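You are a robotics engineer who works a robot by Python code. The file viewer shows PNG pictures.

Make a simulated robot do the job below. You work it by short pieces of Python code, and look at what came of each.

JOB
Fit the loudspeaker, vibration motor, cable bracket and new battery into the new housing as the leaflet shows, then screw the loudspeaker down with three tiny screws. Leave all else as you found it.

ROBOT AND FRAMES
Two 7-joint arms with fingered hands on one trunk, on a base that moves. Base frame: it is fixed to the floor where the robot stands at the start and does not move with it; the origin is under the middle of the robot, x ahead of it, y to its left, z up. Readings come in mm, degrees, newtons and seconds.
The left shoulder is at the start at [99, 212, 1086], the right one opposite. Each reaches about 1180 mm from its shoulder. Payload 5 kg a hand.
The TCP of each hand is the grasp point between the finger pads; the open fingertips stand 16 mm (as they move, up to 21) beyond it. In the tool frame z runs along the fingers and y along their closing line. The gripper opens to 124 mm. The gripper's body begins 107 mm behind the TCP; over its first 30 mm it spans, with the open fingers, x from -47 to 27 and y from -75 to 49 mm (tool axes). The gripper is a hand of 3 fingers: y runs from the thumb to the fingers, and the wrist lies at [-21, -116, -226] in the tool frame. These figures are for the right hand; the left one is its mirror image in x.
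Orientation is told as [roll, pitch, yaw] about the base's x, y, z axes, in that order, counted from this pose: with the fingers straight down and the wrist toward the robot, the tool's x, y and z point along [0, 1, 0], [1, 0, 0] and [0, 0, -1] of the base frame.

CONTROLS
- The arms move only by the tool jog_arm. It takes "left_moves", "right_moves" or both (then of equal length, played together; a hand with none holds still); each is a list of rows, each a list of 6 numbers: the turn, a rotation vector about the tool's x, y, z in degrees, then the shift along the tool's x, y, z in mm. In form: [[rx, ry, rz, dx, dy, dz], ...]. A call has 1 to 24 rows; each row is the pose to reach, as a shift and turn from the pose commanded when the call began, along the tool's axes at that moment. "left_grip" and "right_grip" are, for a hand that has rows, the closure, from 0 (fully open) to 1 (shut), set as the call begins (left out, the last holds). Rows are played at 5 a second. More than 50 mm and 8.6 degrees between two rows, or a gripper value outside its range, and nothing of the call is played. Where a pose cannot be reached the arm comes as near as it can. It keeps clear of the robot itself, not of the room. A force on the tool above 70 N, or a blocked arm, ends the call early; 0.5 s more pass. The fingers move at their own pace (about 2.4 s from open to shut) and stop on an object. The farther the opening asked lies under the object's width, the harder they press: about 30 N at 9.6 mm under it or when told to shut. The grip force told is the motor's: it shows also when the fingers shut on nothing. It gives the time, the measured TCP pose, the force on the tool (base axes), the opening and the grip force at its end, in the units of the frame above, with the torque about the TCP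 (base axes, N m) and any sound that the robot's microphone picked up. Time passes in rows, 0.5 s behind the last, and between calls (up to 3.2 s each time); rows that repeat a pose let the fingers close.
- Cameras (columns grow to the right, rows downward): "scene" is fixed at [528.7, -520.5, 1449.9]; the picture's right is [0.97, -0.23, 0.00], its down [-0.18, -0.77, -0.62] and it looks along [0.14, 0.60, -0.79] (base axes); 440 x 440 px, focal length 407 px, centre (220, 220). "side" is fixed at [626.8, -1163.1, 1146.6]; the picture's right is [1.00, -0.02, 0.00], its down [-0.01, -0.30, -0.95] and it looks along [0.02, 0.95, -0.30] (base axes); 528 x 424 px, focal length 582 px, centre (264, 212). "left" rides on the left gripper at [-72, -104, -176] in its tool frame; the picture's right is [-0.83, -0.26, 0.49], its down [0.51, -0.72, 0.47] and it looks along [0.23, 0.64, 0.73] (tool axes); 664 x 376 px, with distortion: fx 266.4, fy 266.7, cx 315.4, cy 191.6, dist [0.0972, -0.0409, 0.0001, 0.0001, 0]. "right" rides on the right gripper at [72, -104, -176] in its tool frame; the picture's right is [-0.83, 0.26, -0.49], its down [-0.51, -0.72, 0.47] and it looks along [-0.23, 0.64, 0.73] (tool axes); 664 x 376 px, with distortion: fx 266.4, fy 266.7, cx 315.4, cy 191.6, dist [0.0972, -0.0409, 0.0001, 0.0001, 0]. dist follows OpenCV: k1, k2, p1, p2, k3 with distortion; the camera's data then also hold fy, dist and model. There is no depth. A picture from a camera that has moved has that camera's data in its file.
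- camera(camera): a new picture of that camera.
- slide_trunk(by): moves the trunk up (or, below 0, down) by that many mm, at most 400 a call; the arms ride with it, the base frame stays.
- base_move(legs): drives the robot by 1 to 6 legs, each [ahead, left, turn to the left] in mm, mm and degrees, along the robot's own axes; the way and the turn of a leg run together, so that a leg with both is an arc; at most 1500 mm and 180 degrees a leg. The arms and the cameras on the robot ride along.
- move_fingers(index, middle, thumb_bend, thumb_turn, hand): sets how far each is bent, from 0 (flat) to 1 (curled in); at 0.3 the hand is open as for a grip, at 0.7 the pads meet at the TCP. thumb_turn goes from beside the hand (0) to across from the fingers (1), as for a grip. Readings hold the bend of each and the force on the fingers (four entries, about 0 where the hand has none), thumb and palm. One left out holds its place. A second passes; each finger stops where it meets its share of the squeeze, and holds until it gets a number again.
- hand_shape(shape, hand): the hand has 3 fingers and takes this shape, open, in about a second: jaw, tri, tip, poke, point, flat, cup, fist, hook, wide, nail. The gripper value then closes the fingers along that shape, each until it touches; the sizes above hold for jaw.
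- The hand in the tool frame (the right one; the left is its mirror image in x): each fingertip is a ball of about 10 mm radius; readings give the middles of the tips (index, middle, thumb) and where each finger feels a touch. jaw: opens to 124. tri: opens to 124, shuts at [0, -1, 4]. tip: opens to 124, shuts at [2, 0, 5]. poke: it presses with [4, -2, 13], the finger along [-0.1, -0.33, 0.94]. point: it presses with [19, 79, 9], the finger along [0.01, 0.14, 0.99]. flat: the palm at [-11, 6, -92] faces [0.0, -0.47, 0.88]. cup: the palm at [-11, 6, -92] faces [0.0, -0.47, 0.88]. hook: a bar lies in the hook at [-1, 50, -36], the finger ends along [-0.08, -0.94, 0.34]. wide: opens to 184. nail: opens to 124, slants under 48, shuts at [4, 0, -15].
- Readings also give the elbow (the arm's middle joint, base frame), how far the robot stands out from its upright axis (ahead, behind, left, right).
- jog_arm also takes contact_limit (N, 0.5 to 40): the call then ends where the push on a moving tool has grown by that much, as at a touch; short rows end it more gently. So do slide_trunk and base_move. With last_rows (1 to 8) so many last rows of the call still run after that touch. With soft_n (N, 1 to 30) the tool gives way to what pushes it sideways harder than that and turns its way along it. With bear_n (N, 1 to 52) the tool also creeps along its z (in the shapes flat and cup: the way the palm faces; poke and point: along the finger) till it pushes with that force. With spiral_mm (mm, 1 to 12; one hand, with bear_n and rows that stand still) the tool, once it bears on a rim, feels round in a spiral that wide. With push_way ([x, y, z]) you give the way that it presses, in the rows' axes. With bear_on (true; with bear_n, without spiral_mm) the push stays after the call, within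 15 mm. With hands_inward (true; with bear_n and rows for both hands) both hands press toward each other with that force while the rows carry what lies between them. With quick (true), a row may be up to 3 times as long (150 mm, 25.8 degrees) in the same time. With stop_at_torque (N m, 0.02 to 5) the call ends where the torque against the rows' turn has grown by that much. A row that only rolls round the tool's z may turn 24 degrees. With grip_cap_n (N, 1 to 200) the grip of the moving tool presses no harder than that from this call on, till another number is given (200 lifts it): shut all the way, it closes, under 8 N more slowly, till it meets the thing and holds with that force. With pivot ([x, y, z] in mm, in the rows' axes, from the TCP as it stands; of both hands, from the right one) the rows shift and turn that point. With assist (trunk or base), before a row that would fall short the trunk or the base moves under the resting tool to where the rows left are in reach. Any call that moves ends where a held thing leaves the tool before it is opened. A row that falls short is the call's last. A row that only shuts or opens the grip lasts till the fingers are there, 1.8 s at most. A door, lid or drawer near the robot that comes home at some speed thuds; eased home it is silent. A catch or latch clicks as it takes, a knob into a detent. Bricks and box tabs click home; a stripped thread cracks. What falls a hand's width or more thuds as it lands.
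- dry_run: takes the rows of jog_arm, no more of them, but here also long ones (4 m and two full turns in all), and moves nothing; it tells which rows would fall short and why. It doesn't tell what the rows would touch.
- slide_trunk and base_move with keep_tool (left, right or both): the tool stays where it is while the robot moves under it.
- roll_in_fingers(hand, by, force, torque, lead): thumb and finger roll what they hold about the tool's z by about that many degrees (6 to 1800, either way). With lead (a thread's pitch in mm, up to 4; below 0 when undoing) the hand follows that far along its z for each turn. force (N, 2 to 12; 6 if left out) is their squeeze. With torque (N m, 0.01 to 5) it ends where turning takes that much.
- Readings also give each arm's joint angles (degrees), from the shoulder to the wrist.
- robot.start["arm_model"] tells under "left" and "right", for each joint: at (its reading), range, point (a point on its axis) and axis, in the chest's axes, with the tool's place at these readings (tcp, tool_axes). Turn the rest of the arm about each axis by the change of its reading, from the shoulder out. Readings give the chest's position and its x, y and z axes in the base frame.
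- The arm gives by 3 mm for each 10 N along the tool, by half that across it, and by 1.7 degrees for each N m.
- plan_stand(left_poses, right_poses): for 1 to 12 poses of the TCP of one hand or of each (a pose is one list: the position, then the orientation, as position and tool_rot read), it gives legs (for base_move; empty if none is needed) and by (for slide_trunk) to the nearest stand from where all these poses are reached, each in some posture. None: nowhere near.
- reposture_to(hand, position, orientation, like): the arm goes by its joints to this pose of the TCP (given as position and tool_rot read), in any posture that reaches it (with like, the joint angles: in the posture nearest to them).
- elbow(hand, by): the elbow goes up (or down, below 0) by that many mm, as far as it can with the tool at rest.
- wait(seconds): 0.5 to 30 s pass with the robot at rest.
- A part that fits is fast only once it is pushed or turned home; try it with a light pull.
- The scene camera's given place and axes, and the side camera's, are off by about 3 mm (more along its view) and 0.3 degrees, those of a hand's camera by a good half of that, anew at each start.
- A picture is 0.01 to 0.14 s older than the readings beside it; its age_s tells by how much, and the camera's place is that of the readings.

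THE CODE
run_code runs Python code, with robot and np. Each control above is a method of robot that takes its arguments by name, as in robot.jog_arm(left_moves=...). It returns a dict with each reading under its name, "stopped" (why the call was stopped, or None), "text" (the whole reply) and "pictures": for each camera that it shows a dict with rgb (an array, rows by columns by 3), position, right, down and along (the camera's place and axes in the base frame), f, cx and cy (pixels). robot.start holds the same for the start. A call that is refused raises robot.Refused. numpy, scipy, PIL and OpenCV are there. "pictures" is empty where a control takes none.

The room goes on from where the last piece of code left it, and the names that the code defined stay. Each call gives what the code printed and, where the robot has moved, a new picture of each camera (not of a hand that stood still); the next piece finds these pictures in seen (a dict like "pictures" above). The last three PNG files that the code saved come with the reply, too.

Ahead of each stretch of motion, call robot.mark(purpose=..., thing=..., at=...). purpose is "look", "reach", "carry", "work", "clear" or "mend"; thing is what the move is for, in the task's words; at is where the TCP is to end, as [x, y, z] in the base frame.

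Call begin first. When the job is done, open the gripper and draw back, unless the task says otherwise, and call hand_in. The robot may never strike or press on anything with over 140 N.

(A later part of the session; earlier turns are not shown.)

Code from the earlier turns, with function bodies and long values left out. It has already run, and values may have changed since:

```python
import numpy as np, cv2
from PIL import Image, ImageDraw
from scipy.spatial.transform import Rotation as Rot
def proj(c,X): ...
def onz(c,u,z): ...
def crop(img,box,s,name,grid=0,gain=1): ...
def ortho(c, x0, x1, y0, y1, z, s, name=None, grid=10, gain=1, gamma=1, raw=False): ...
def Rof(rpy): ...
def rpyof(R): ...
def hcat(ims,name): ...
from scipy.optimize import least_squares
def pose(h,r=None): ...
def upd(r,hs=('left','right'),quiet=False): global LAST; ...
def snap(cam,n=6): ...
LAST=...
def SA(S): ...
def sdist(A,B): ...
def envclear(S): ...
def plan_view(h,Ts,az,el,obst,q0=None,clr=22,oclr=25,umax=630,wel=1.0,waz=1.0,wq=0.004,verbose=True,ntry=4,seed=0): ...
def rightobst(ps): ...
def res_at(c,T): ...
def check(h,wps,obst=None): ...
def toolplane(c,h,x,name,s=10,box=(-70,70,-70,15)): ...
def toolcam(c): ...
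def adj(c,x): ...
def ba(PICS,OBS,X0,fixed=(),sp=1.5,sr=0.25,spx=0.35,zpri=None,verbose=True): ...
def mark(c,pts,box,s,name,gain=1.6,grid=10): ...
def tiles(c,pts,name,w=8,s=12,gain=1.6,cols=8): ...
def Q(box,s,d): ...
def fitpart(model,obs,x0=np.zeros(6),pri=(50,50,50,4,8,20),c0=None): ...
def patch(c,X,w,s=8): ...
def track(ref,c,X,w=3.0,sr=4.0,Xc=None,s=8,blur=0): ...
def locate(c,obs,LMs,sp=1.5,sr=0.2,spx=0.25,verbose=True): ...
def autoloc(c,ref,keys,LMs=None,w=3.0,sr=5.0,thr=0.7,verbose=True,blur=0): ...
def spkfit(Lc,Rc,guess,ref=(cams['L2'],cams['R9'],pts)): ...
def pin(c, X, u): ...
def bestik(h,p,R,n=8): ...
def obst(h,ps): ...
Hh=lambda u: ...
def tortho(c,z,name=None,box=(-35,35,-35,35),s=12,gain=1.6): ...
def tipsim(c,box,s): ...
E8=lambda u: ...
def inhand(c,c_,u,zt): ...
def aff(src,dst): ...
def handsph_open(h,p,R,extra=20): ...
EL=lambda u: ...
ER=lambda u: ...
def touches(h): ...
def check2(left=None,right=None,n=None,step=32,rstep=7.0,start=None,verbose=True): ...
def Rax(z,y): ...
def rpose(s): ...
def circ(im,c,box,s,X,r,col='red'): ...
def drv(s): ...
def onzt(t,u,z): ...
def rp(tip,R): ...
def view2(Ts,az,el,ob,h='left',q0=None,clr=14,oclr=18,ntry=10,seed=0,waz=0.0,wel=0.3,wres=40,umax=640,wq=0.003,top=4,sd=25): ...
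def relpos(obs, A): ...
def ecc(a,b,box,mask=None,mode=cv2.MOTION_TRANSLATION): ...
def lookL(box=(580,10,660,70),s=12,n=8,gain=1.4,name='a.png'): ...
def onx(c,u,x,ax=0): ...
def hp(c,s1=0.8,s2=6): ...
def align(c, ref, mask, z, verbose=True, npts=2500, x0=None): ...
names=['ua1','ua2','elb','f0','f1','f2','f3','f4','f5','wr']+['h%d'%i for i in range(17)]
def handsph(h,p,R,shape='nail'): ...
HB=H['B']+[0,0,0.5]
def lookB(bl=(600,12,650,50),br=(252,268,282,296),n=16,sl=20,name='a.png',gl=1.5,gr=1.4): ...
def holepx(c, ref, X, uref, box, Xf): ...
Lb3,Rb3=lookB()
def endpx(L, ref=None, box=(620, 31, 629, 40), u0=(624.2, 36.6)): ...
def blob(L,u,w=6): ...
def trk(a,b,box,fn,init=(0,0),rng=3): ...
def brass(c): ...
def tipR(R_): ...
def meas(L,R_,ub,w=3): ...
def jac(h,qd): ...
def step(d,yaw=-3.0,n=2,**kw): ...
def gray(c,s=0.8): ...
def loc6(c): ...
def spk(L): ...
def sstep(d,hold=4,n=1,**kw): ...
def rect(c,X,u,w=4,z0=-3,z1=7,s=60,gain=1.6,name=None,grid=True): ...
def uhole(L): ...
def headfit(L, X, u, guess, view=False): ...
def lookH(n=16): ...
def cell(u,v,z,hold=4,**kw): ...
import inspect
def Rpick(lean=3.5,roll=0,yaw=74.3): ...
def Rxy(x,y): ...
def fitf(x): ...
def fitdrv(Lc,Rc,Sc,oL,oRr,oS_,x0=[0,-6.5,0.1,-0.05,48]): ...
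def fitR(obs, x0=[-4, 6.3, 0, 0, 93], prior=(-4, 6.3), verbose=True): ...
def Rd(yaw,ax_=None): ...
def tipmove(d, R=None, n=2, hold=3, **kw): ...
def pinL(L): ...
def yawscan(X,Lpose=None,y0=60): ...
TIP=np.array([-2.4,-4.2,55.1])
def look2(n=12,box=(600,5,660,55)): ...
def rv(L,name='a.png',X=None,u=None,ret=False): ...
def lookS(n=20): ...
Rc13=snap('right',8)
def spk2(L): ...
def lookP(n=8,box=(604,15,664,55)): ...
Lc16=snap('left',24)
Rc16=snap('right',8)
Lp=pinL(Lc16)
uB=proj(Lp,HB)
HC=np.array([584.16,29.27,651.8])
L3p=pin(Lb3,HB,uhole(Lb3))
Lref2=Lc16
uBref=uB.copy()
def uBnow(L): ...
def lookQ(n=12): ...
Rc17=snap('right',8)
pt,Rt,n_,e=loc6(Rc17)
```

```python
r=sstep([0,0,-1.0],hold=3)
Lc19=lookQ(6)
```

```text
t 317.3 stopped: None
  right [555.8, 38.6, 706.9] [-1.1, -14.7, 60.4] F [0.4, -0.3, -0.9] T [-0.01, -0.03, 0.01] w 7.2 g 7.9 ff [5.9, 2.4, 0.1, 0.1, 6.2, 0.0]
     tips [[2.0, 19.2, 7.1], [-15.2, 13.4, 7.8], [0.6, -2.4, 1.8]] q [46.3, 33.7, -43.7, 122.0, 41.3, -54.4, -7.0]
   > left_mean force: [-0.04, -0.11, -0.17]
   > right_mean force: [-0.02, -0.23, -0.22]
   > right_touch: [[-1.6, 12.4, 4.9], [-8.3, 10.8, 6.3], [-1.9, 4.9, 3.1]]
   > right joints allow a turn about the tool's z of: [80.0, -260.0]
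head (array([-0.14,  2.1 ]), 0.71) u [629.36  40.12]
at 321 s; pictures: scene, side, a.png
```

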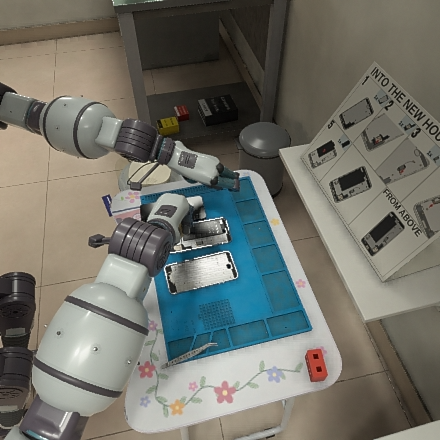

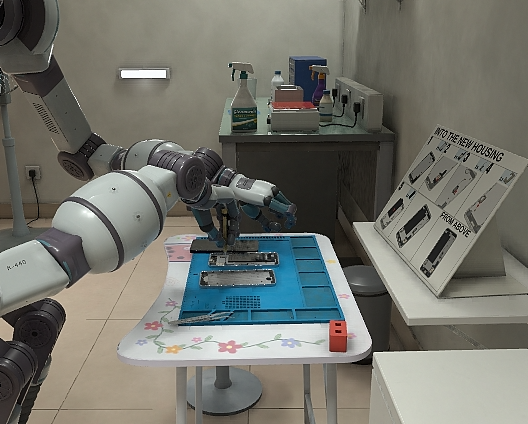

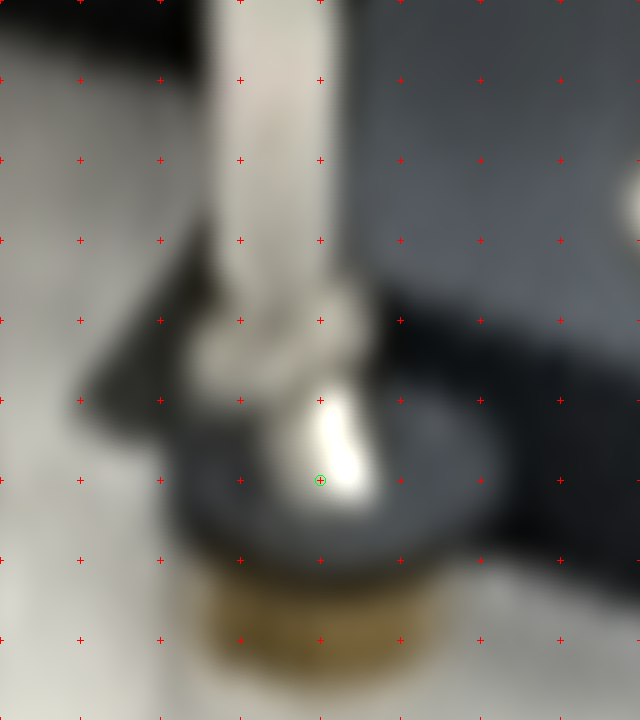

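```python
r=sstep([-0.9,0,0],hold=3)
Lc20=lookQ(5)
```

```text
t 322.4 stopped: None
  right [555.8, 38.6, 706.7] [-1.1, -14.8, 60.3] F [0.0, 0.0, 0.1] T [-0.03, 0.03, 0.03] w 7.3 g 8.0 ff [5.8, 2.4, 0.0, 0.0, 6.5, 0.0]
     tips [[2.0, 19.2, 7.1], [-15.2, 13.4, 7.8], [0.6, -2.4, 1.8]] q [46.3, 33.7, -43.7, 122.0, 41.3, -54.4, -7.0]
   > left_mean force: [-0.01, -0.09, -0.08]
   > right_mean force: [-0.36, 0.2, 0.19]
   > right_touch: [[-2.2, 12.5, 5.0], [-8.4, 11.0, 5.2], [-1.8, 5.3, 3.6]]
   > right joints allow a turn about the tool's z of: [80.0, -260.0]
head (array([-0.26,  2.13]), 0.66) u [630.2   39.91]
at 324 s; pictures: scene, side, a.png
```

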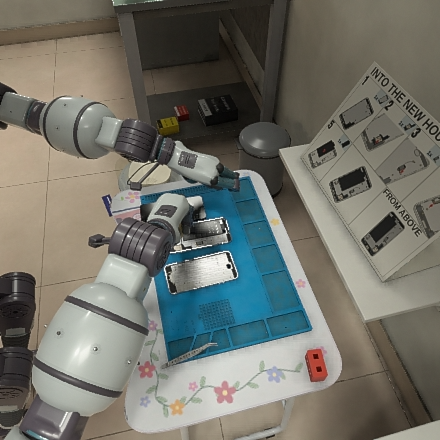

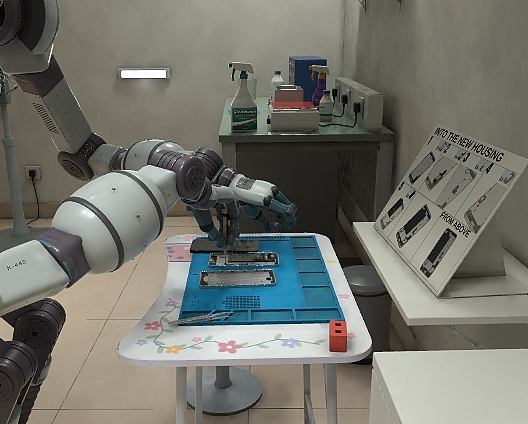

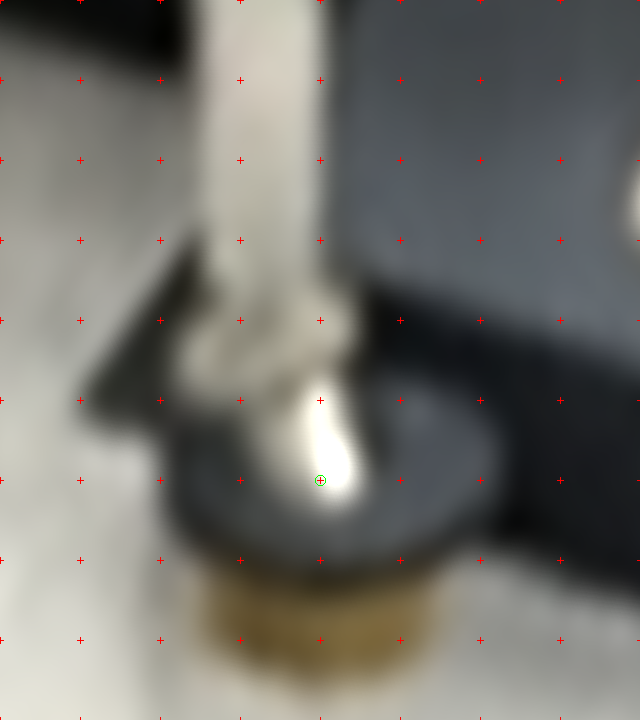

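```python
r=sstep([-0.5,0,0],hold=3)
Lc21=lookQ(5)
```

```text
t 324.6 stopped: None
  right [554.2, 37.7, 706.6] [-1.0, -14.9, 60.3] F [-1.2, 0.5, 0.2] T [0.01, -0.03, 0.0] w 7.3 g 7.3 ff [5.8, 2.5, 0.0, 0.0, 6.5, 0.0]
     tips [[2.0, 19.2, 7.1], [-15.2, 13.4, 7.8], [0.6, -2.4, 1.8]] q [46.2, 33.7, -43.7, 122.1, 41.2, -54.4, -6.9]
   > left_mean force: [-0.18, 0.38, 0.07]
   > right_mean force: [-0.5, -0.05, 0.18]
   > right_touch: [[-2.1, 13.4, 5.7], [-7.8, 11.1, 5.1], [-1.6, 4.8, 2.8]]
   > right joints allow a turn about the tool's z of: [80.0, -260.0]
head (array([-0.04,  1.51]), 0.72) u [630.08  39.77]
at 327 s; pictures: scene, side, a.png
```

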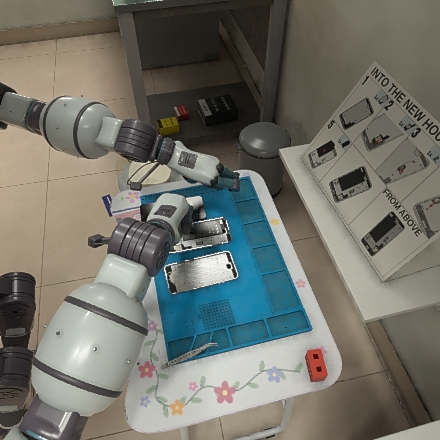

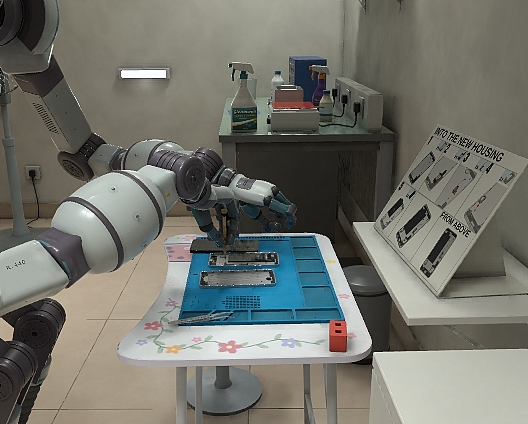

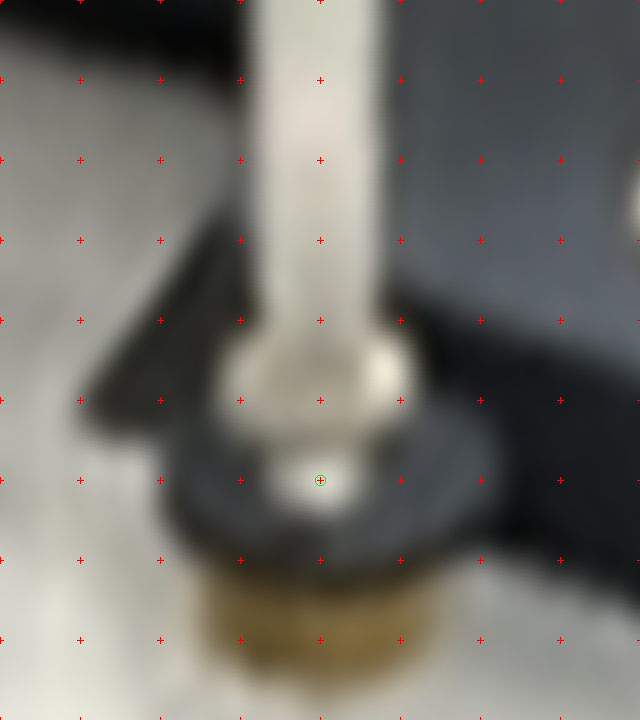

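```python
def curyaw():
    p,R=pose('right'); M=R@Rd(0).T; return np.degrees(np.arctan2(M[1,0]-M[0,1],M[0,0]+M[1,1]))
def stroke(y1,d=(0,0,0),pre=(),post=(),rs=8.4,quiet=False,**kw):
    # turn about the vertical through the bit's tip to yaw y1; pre/post: shifts (base) before / after the turn
    p,R0=pose('right'); y0=curyaw()
    if y0<-100: y0+=360
    n=int(np.ceil(abs(y1-y0)/rs)); rows=[]; d=np.array(d,float); base=np.zeros(3)
    for s_ in pre: base=np.array(s_,float); rows.append(np.r_[0,0,0,R0.T@base])
    E=Rot.from_matrix(Rd(y0)@R0.T).as_rotvec()
    for k in range(1,n+1):
        Rk=Rot.from_rotvec([0,0,np.radians((y1-y0)*k/n)]).as_matrix()@Rot.from_rotvec(E*k/n).as_matrix()@R0
        rv=Rot.from_matrix(R0.T@Rk).as_rotvec(degrees=True); rows.append(np.r_[rv,R0.T@(base+d*k/n)])
    for s_ in post: rows.append(np.r_[rv,R0.T@(base+d+np.array(s_,float))])
    if 'bear_n' in kw: kw['push_way']=[float(x) for x in R0.T@np.array([0,0,-1.])]
    r=robot.jog_arm(right_moves=[[float(x) for x in w] for w in rows],pivot=[float(x) for x in TIP],**kw)
    upd(r,('right',),quiet=True); print('t',r['t'],'yaw %.1f'%curyaw(),r['stopped'],'F',r['right_wrist_force'],r.get('right_mean force'),'T',r['right_ft_torque'],'ff',r['right_finger forces'],'tipz',(pose('right')[0]+pose('right')[1]@TIP).round(1),[l for l in r['text'].split('\n') if 'sound' in l or 'heard' in l or 'short' in l or 'crept' in l or 'bear' in l])
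    return r
print(curyaw())
robot.mark(purpose='work',thing='first tiny screw (drive it in)',at=[560,38,706])
r=stroke(110,d=(0,0,-0.6),post=[(0,0,0)]*2)
Lc22=lookQ(5)
```

```text
60.19974599770169
t 330.4 yaw 109.8 None F [-0.8, 0.2, -0.2] [-0.24, -0.2, 0.23] T [-0.01, -0.02, -0.01] ff [1.1, 2.8, 0.0, 0.0, 2.7, 0.0] tipz [561.6  44.7 652.5] []
head (array([-1.03,  4.55]), 0.61) u [629.59  40.1 ]
at 331 s; pictures: scene, right, side, a.png
```

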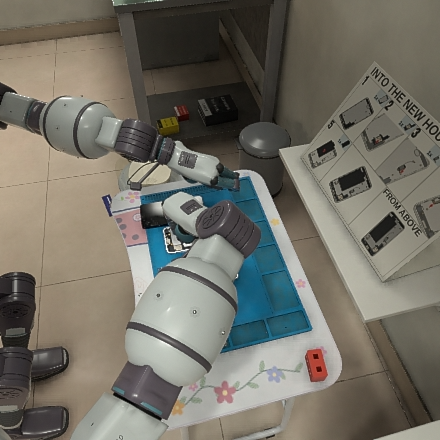

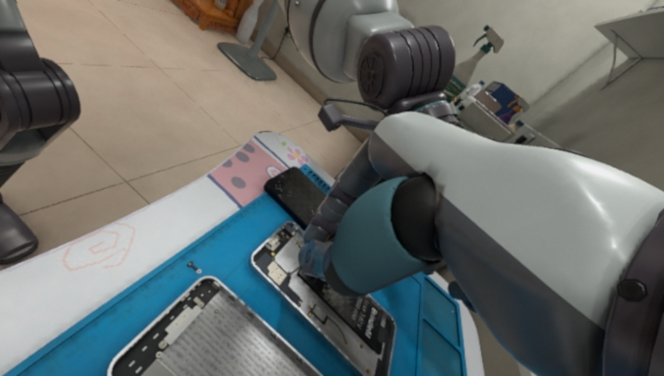

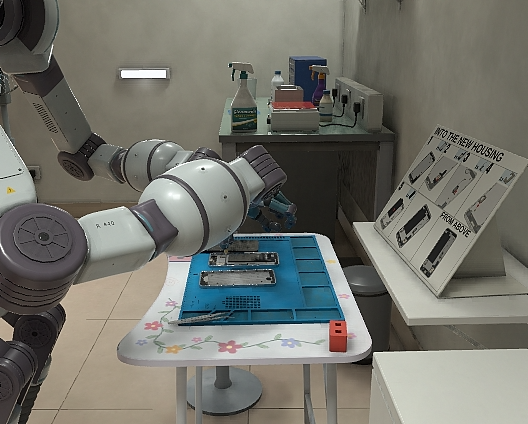

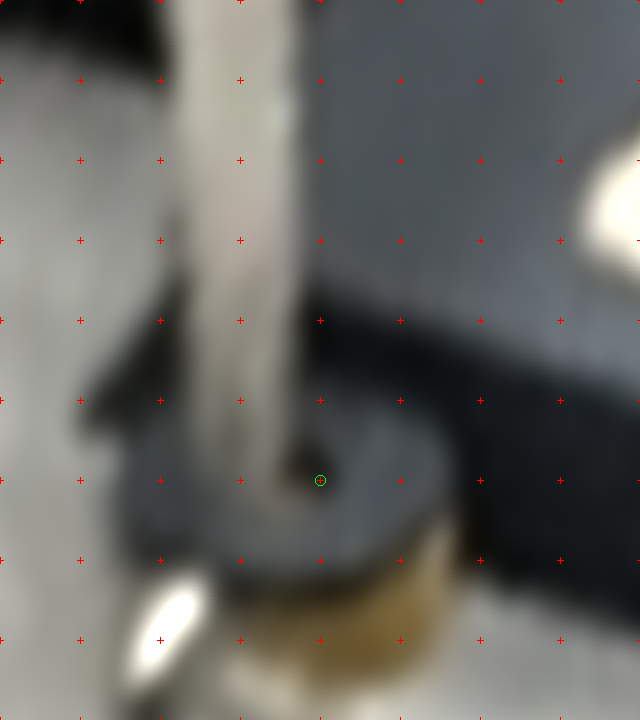

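```python
print(r['text'])
Lc23=snap('left',10); Rc23=snap('right',6); Sdc23=snap('side',4)
hcat([crop(Lc23['rgb'],(564,0,664,80),9,None,10,1.6)],'a.png')
hcat([crop(Rc23['rgb'],(260,170,390,310),6,None,10,1.4)],'b.png')
Image.fromarray(np.clip(Lc23['rgb']*1.3,0,255).astype(np.uint8)).resize((1328,752),Image.LANCZOS).save('c.png')
```

```text
t: 330.4
left_position: [706.8, 159.3, 691.9]
left_tool_rot: [31.8, -26.3, -47.4]
left_wrist_force: [0.1, -0.3, -0.5]
left_mean force: [-0.15, 0.32, 0.11]
left_ft_torque: [0.01, 0.01, 0.0]
left_width: 20.5
left_grasp_force: 0.0
left_shape: nail
left_bend: [0.72, 0.93, 0.5, 1.0]
left_finger forces: [0.0, 0.1, 0.0, 0.1, 0.0, 0.1]
left_fingertips: [[-4.4, 19.5, -13.8], [13.0, -4.4, -57.5], [-2.8, -22.1, -15.9]]
left_joint angles: [35.0, 37.9, -30.1, 114.4, 1.9, -31.2, 4.7]
left_elbow: [140.9, 491.9, 804.7]
right_position: [561.6, 34.0, 706.8]
right_tool_rot: [-1.3, -14.9, 110.0]
right_wrist_force: [-0.8, 0.2, -0.2]
right_mean force: [-0.24, -0.2, 0.23]
right_ft_torque: [-0.01, -0.02, -0.01]
right_width: 2.5
right_grasp_force: 3.1
right_shape: fingers
right_bend: [0.67, 0.67, 0.72, 1.0]
right_finger forces: [1.1, 2.8, 0.0, 0.0, 2.7, 0.0]
right_fingertips: [[2.6, 11.8, 4.7], [-17.2, 12.6, 6.7], [1.2, -4.7, 0.7]]
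right_touch: [[-2.9, 7.8, 4.7], [-9.5, 7.8, 5.8], [-3.5, 1.6, 3.2]]
right_joint angles: [65.9, 32.9, -53.7, 102.1, 92.1, -70.1, -64.2]
right_elbow: [341.0, -446.7, 860.7]
right joints allow a turn about the tool's z of: [180.0, -140.0]
trunk travel left (down, up): [-385.0, 179.0]
robot x, y, heading: [3.0, -4.3, -0.1]
stands out: [736.0, 275.0, 586.0, 541.0]
chest position: [63.2, -0.1, 1200.2]
chest axes: [[0.8603, 0.0, -0.5098], [0.0, 1.0, -0.0001], [0.5098, 0.0001, 0.8603]]
at 331 s; pictures: a.png, b.png, c.png
```

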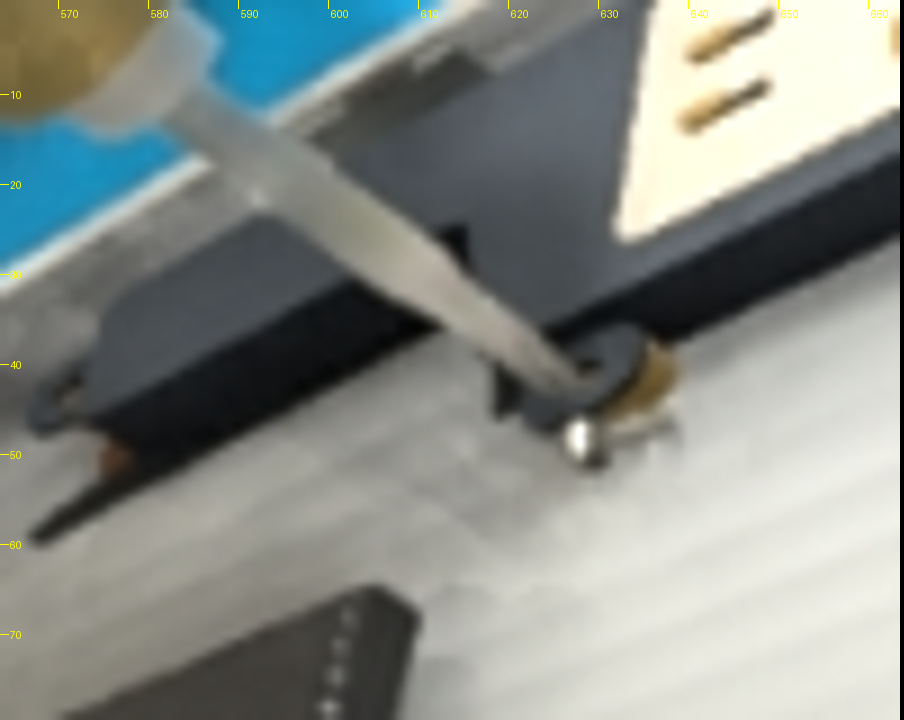

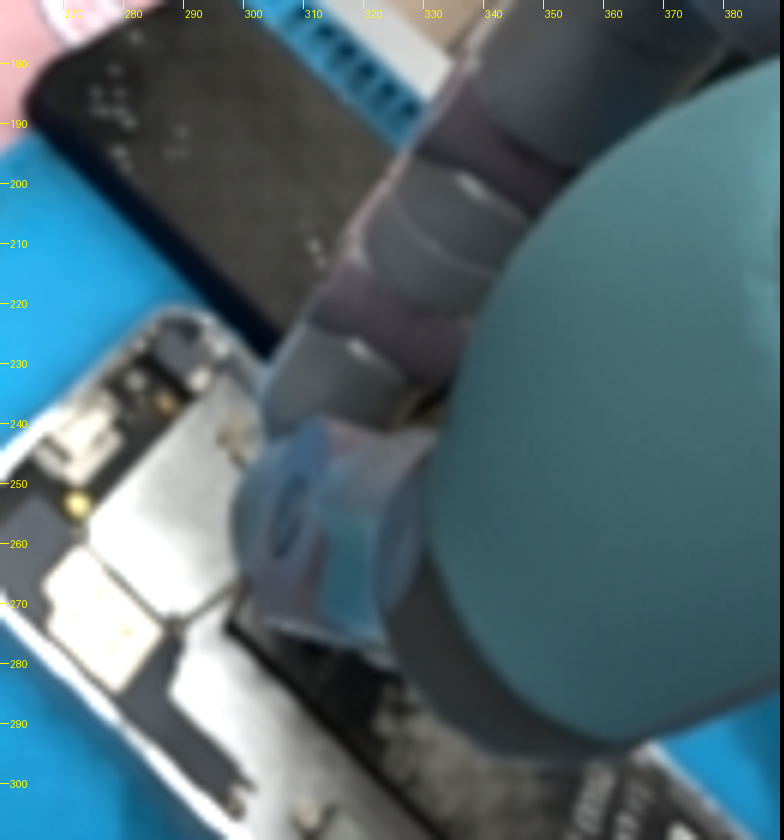

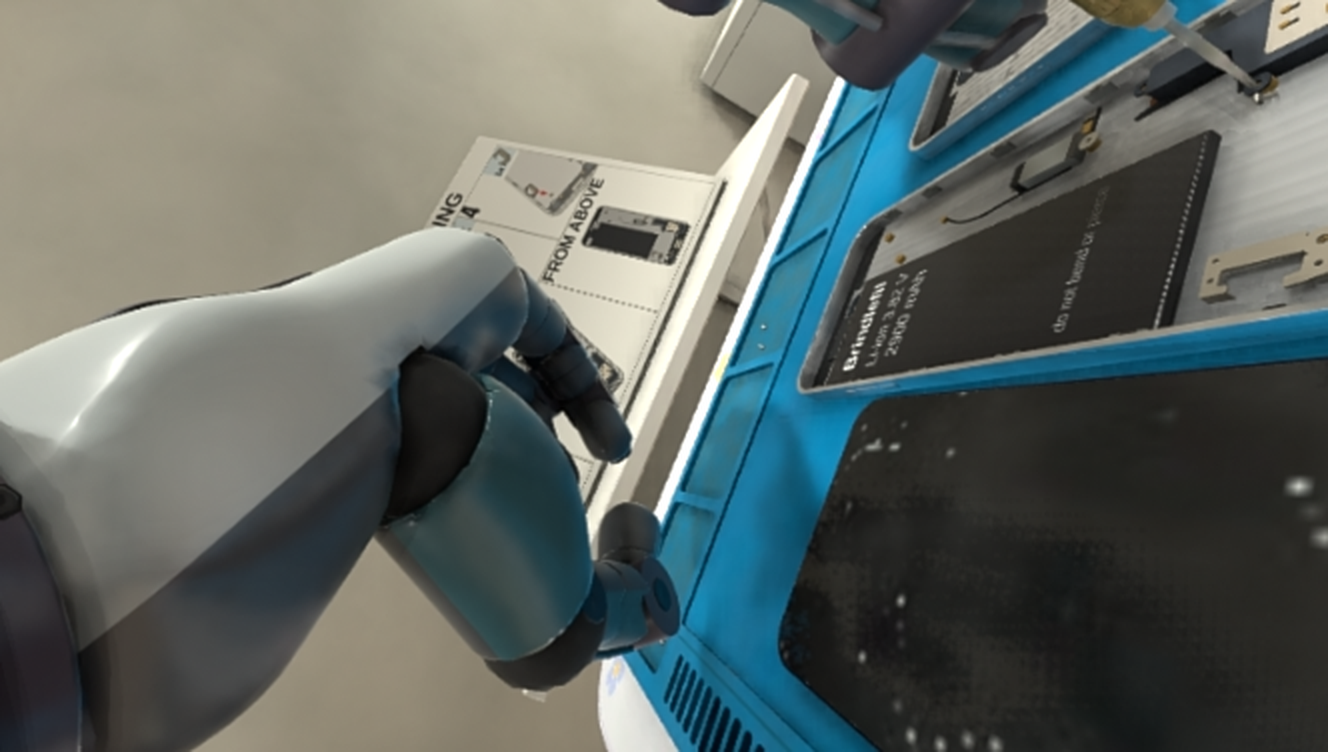

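```python
robot.mark(purpose='mend',thing='screwdriver grip',at=[560,49,704])
a_=np.array([0.06,0,1.]); a_/=np.linalg.norm(a_)
Rn=Rd(110,a_); print(rpyof(Rn)); p,R0=pose('right')
check2(None,[(p+R0@TIP-Rn@TIP,Rn)])
r=tipmove([0,0,-1.0],Rn,n=3,hold=1)
Lc24=snap('left',3); hcat([crop(Lc24['rgb'],(564,0,664,80),9,None,10,1.6)],'a.png')
```

```text
[ -3.43   0.   110.  ]
18 ikerr,env,mutual [(0, 50, -52), (0, 50, -53), (0, 50, -54), (0, 50, -55), (0, 51, -55), (0, 51, -55), (0, 51, -54), (0, 51, -52), (0, 52, -50), (0, 52, -48), (0, 52, -46), (0, 53, -44), (0, 53, -42), (0, 53, -40), (0, 53, -39), (0, 54, -37), (0, 54, -36), (0, 54, -34)] {'left': [35.0, 38.0, -30.0, 114.0, 2.0, -31.0, 5.0], 'right': [85.0, 36.0, -78.0, 108.0, 84.0, -60.0, -48.0]}
Traceback (most recent call last):
  File "code251", line 5, in <module>
    r=tipmove([0,0,-1.0],Rn,n=3,hold=1)
  File "code223", line 7, in tipmove
    return upd(robot.jog_arm(right_moves=rows,pivot=[float(x) for x in TIP],**kw),('right',))
               ~~~~~~~~~~~~~^^^^^^^^^^^^^^^^^^^^^^^^^^^^^^^^^^^^^^^^^^^^^^^^^^^^^
Refused: row 1 steps farther than a row can; nothing moved
at 331 s; pictures: scene, side
```

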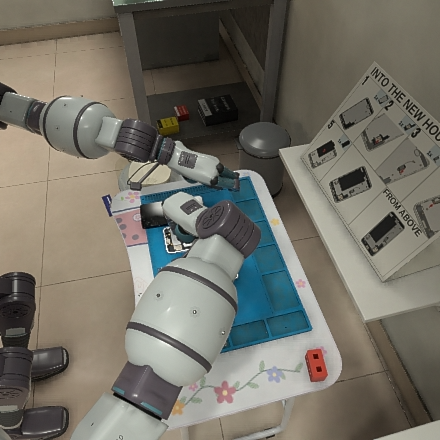

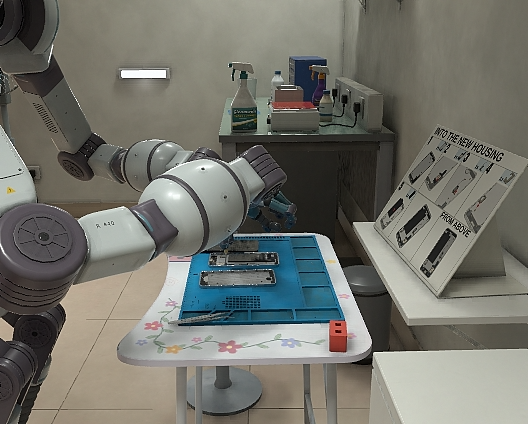

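```python
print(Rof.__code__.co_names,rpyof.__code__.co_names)
R0=np.array([[0,1,0],[1,0,0],[0,0,-1.]]).T
print(rpyof(pose('right')[1]),LAST['right_tool_rot'],curyaw())
Rn=Rd(110,a_); p_,R_c=pose('right')
check2(None,[(p_+R_c@TIP-Rn@TIP,Rn)])
GL={k:globals()[k] for k in ('R0','P','CM','AM','LM','H','HB','EZ','PT','TPL')}
import builtins
used=set()
for k,v in list(globals().items()):
    if callable(v) and hasattr(v,'__code__') and v.__code__.co_filename.startswith(('code','<string>')):
        def names(c):
            s=set(c.co_names)
            for x in c.co_consts:
                if hasattr(x,'co_names'): s|=names(x)
            return s
        used|={n for n in names(v.__code__) if n in globals() and not callable(globals()[n]) and not inspect.ismodule(globals()[n])}
print(sorted(used))
```

```text
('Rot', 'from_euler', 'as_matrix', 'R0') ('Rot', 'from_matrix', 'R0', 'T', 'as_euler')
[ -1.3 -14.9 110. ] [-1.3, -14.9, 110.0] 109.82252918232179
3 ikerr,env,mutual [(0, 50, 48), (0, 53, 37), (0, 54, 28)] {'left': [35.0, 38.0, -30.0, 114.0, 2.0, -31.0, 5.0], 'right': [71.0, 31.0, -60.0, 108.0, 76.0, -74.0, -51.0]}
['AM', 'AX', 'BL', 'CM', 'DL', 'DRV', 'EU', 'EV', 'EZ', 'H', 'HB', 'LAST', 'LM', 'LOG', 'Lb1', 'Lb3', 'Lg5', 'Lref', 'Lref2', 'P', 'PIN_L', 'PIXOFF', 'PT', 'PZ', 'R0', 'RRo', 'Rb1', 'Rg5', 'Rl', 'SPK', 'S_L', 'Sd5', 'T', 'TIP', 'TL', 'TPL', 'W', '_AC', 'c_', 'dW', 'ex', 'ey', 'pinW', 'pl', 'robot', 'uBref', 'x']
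at 331 s; pictures: none, as the robot has not moved
```

```python
r=tipmove([0,0,-1.0],Rn,n=3,hold=1)
Lc24=snap('left',2); hcat([crop(Lc24['rgb'],(564,0,664,80),9,None,10,1.6)],'a.png')
```

```text
t 331.9 stopped: None
  right [556.2, 46.2, 706.4] [-3.5, 0.0, 110.2] F [0.6, -0.1, 0.6] T [0.01, -0.02, 0.01] w 1.9 g 3.2 ff [1.6, 2.5, 0.0, 0.1, 2.6, 0.1]
     tips [[2.4, 10.3, 5.0], [-17.2, 12.6, 6.7], [0.9, -4.6, 2.0]] q [71.0, 31.0, -60.4, 107.7, 76.1, -73.3, -51.2]
   > right_touch: [[-3.9, 6.8, 4.1], [-11.0, 6.6, 4.9], [-4.6, 1.2, 2.7]]
   > right joints allow a turn about the tool's z of: [190.0, -160.0]
at 332 s; pictures: scene, right, side, a.png
```

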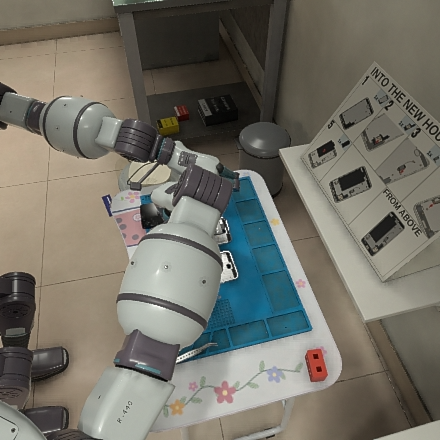

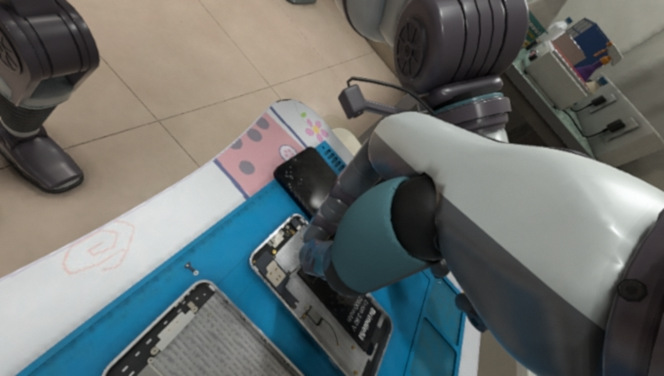

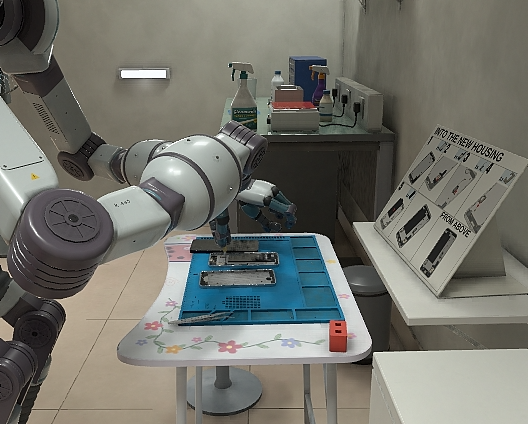

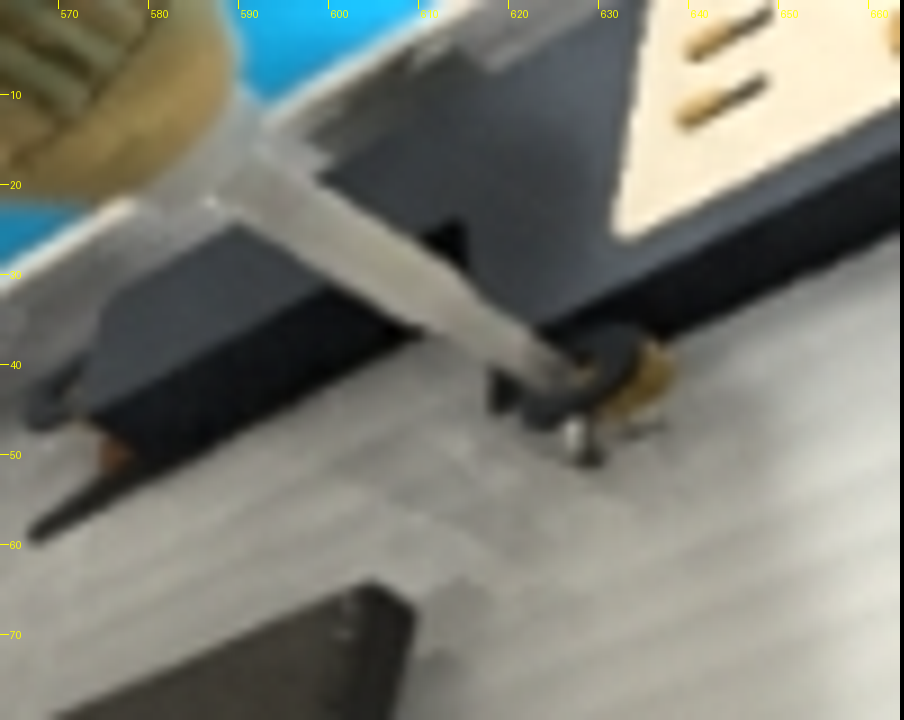

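```python
r=robot.move_fingers(thumb_bend=0.68,hand='right'); upd(r,('right',)); print(r['right_bend'])
Lc25=snap('left',2); Rc25=snap('right',2); hcat([crop(Lc25['rgb'],(544,0,664,80),7,None,10,1.6),crop(Rc25['rgb'],(270,170,390,300),4,None,10,1.4)],'a.png')
```

```text
t 332.7 stopped: None
  right [556.4, 46.2, 706.2] [-3.5, 0.0, 110.2] F [0.2, 1.2, -0.4] T [-0.01, -0.02, -0.05] w 10.7 g 0.1 ff [0.0, 0.1, 0.0, 0.0, 0.1, 0.0]
     tips [[2.8, 11.6, 4.3], [-17.5, 11.9, 6.0], [-0.7, -13.9, 4.2]] q [71.0, 31.0, -60.4, 107.6, 76.2, -73.3, -51.3]
   > left_mean force: [0.04, -0.04, -0.14]
   > right_mean force: [-0.31, 0.02, 0.49]
[0.68, 0.67, 0.69, 1.0]
at 334 s; pictures: scene, right, side, a.png
```

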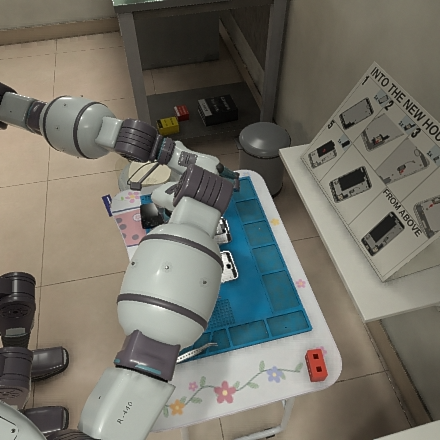

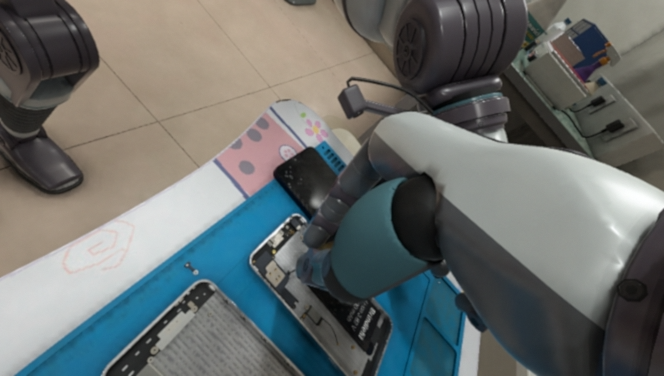

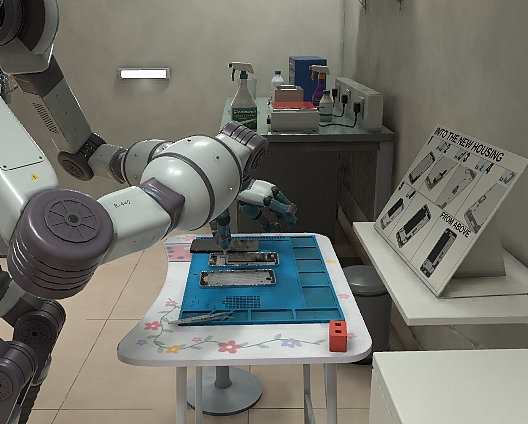

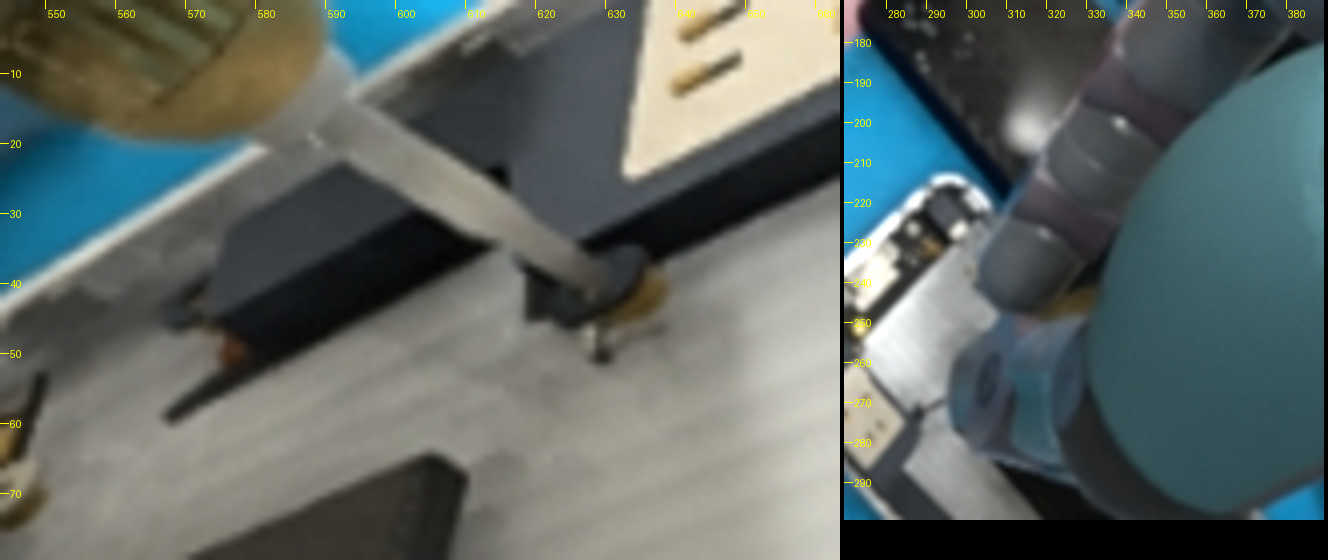

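```python
r=robot.move_fingers(middle=0.717,hand='right'); upd(r,('right',)); print(r['right_bend'])
Lc26=snap('left',2); Rc26=snap('right',2); hcat([crop(Lc26['rgb'],(544,0,664,80),7,None,10,1.6),crop(Rc26['rgb'],(270,170,390,300),4,None,10,1.4)],'a.png')
```

```text
t 335.3 stopped: None
  right [556.4, 46.1, 706.2] [-3.5, -0.1, 110.2] F [0.0, 0.1, -0.3] T [-0.03, 0.01, 0.03] w 10.4 g 1.6 ff [0.0, 1.2, 0.0, 0.0, 1.4, 0.0]
     tips [[4.4, 11.3, 4.9], [-15.3, 6.4, 2.4], [-0.4, -14.3, 3.4]] q [71.0, 31.0, -60.4, 107.6, 76.2, -73.3, -51.3]
   > left_mean force: [-0.07, -0.24, 0.31]
   > right_mean force: [-0.05, -0.04, -0.01]
   > right_touch: [-, [-7.6, 1.3, 2.1], [-3.5, -5.0, 4.0]]
[0.69, 0.71, 0.68, 1.0]
at 335 s; pictures: scene, side, a.png
```

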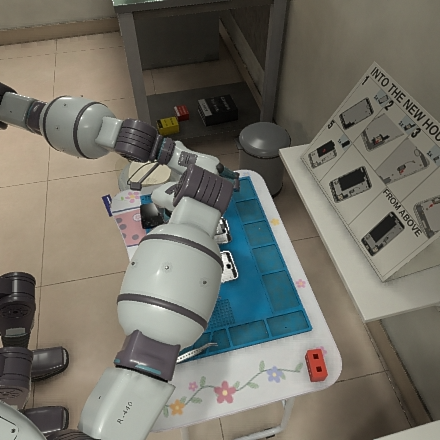

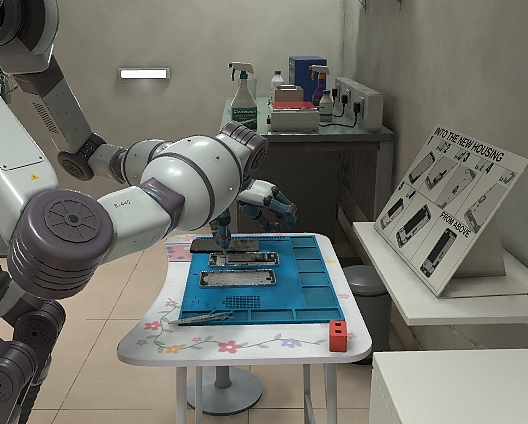

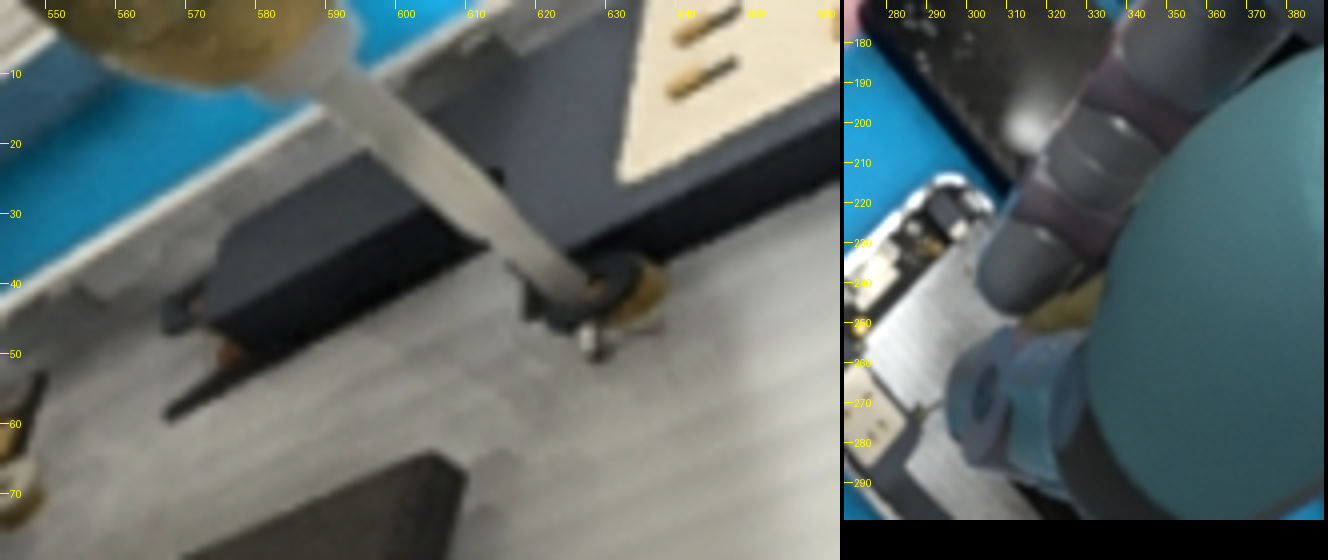

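```python
r=robot.move_fingers(thumb_bend=0.728,hand='right'); upd(r,('right',)); print(r['right_bend'])
def tri_state(r=None):
    r=r or LAST; tp=np.array(r['right_fingertips']); tc=r.get('right_touch')
    if tc is None or any(t is None for t in tc): print('touch',tc); return
    tc=np.array(tc,float)
    s=least_squares(lambda c:np.r_[(np.linalg.norm(tc[:,:2]-c,axis=1)-4.3)/0.6,(np.linalg.norm(tp[:,:2]-c,axis=1)-12.3)/1.0],[-4,5]); c=s.x
    a=np.degrees(np.arctan2(*(tp[:,:2]-c).T[::-1]))%360; n=np.cross(tp[0]-tp[2],tp[1]-tp[2]); n/=np.linalg.norm(n)
    print('centre',c.round(1),'gaps im,mt,ti',np.round([(a[1]-a[0])%360,(a[2]-a[1])%360,(a[0]-a[2])%360]),'ff',np.array(r['right_finger forces'])[[0,1,4]],'normal',n.round(2)); return c
tri_state()
Lc27=snap('left',2); Rc27=snap('right',2); hcat([crop(Lc27['rgb'],(544,0,664,80),7,None,10,1.6),crop(Rc27['rgb'],(270,170,390,300),4,None,10,1.4)],'a.png')
```

```text
t 336.2 stopped: None
  right [556.4, 46.1, 706.2] [-3.5, 0.0, 110.2] F [0.5, -0.1, 0.8] T [-0.03, 0.02, 0.01] w 8.6 g 3.3 ff [1.9, 2.3, 0.0, 0.1, 3.0, 0.0]
     tips [[2.9, 13.2, 5.3], [-15.3, 7.8, 2.9], [0.6, -10.8, 2.7]] q [71.0, 31.0, -60.4, 107.6, 76.2, -73.3, -51.3]
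   > left_mean force: [0.23, -0.29, -0.09]
   > right_mean force: [-0.13, -0.12, 0.12]
   > right_touch: [[-2.4, 5.6, 4.2], [-7.6, 4.0, 3.0], [-3.1, -3.9, 4.1]]
[0.68, 0.71, 0.69, 1.0]
centre [-3.9  1.2] gaps im,mt,ti [ 90. 140. 130.] ff [1.9 2.3 3. ] normal [-0.1  -0.1   0.99]
at 336 s; pictures: scene, side, a.png
```

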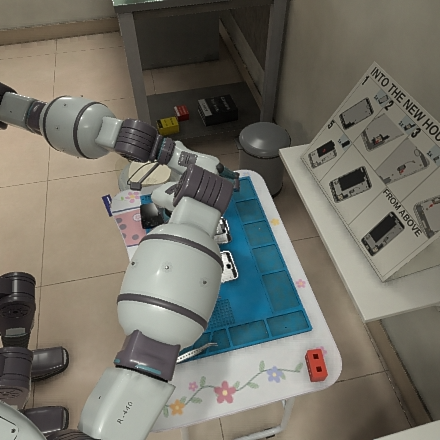

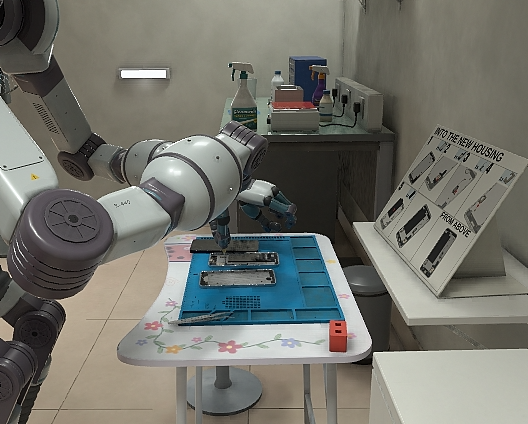

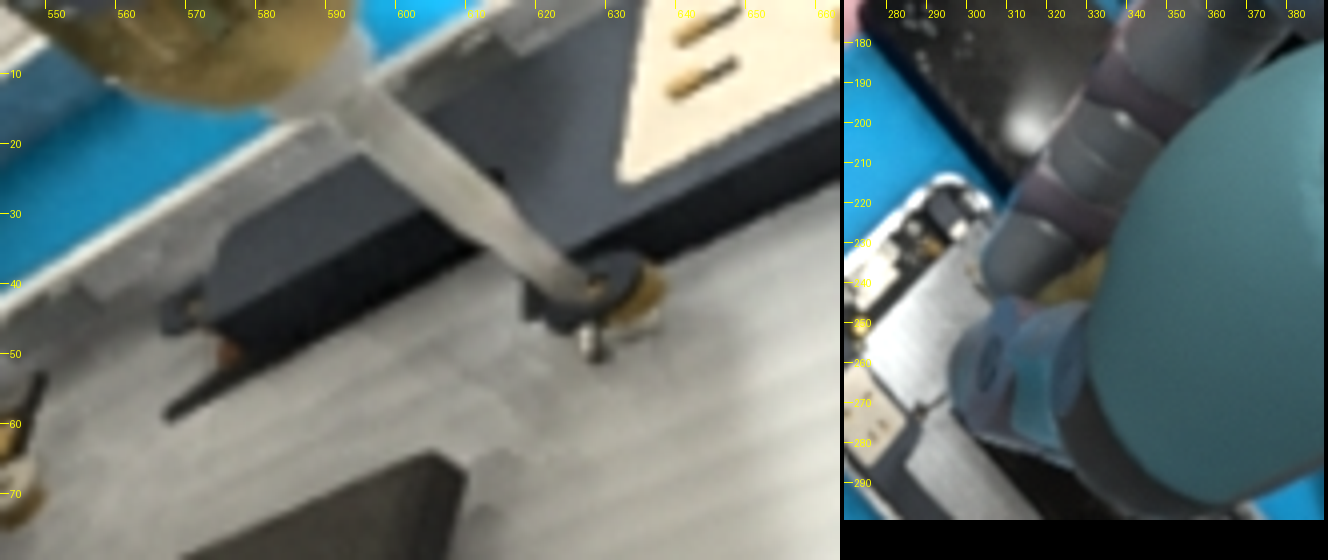

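```python
Lc28=snap('left',12); Rc28=snap('right',8); Sdc28=snap('side',6)
u=uBnow(Lc28); Lp=pin(Lc28,HB,u); print(u)
hcat([crop(Rc28['rgb'],(272,255,308,290),18,None,2,1.0),rect(Lc28,HB,u,w=5,z0=-5,z1=4,s=70,gain=1.8)],'a.png')
ortho(Lp,555,569,39,53,650.2,60,'b.png',grid=2,gain=1.7)
pr,Rr=pose('right'); print(Rr.T@(HB+[0.7,0.2,-0.5]-pr), proj(Rc28,HB))
```

```text
[630.03  39.81]
[-2.03 -2.5  55.13] [289.15 270.3 ]
at 336 s; pictures: a.png, b.png
```

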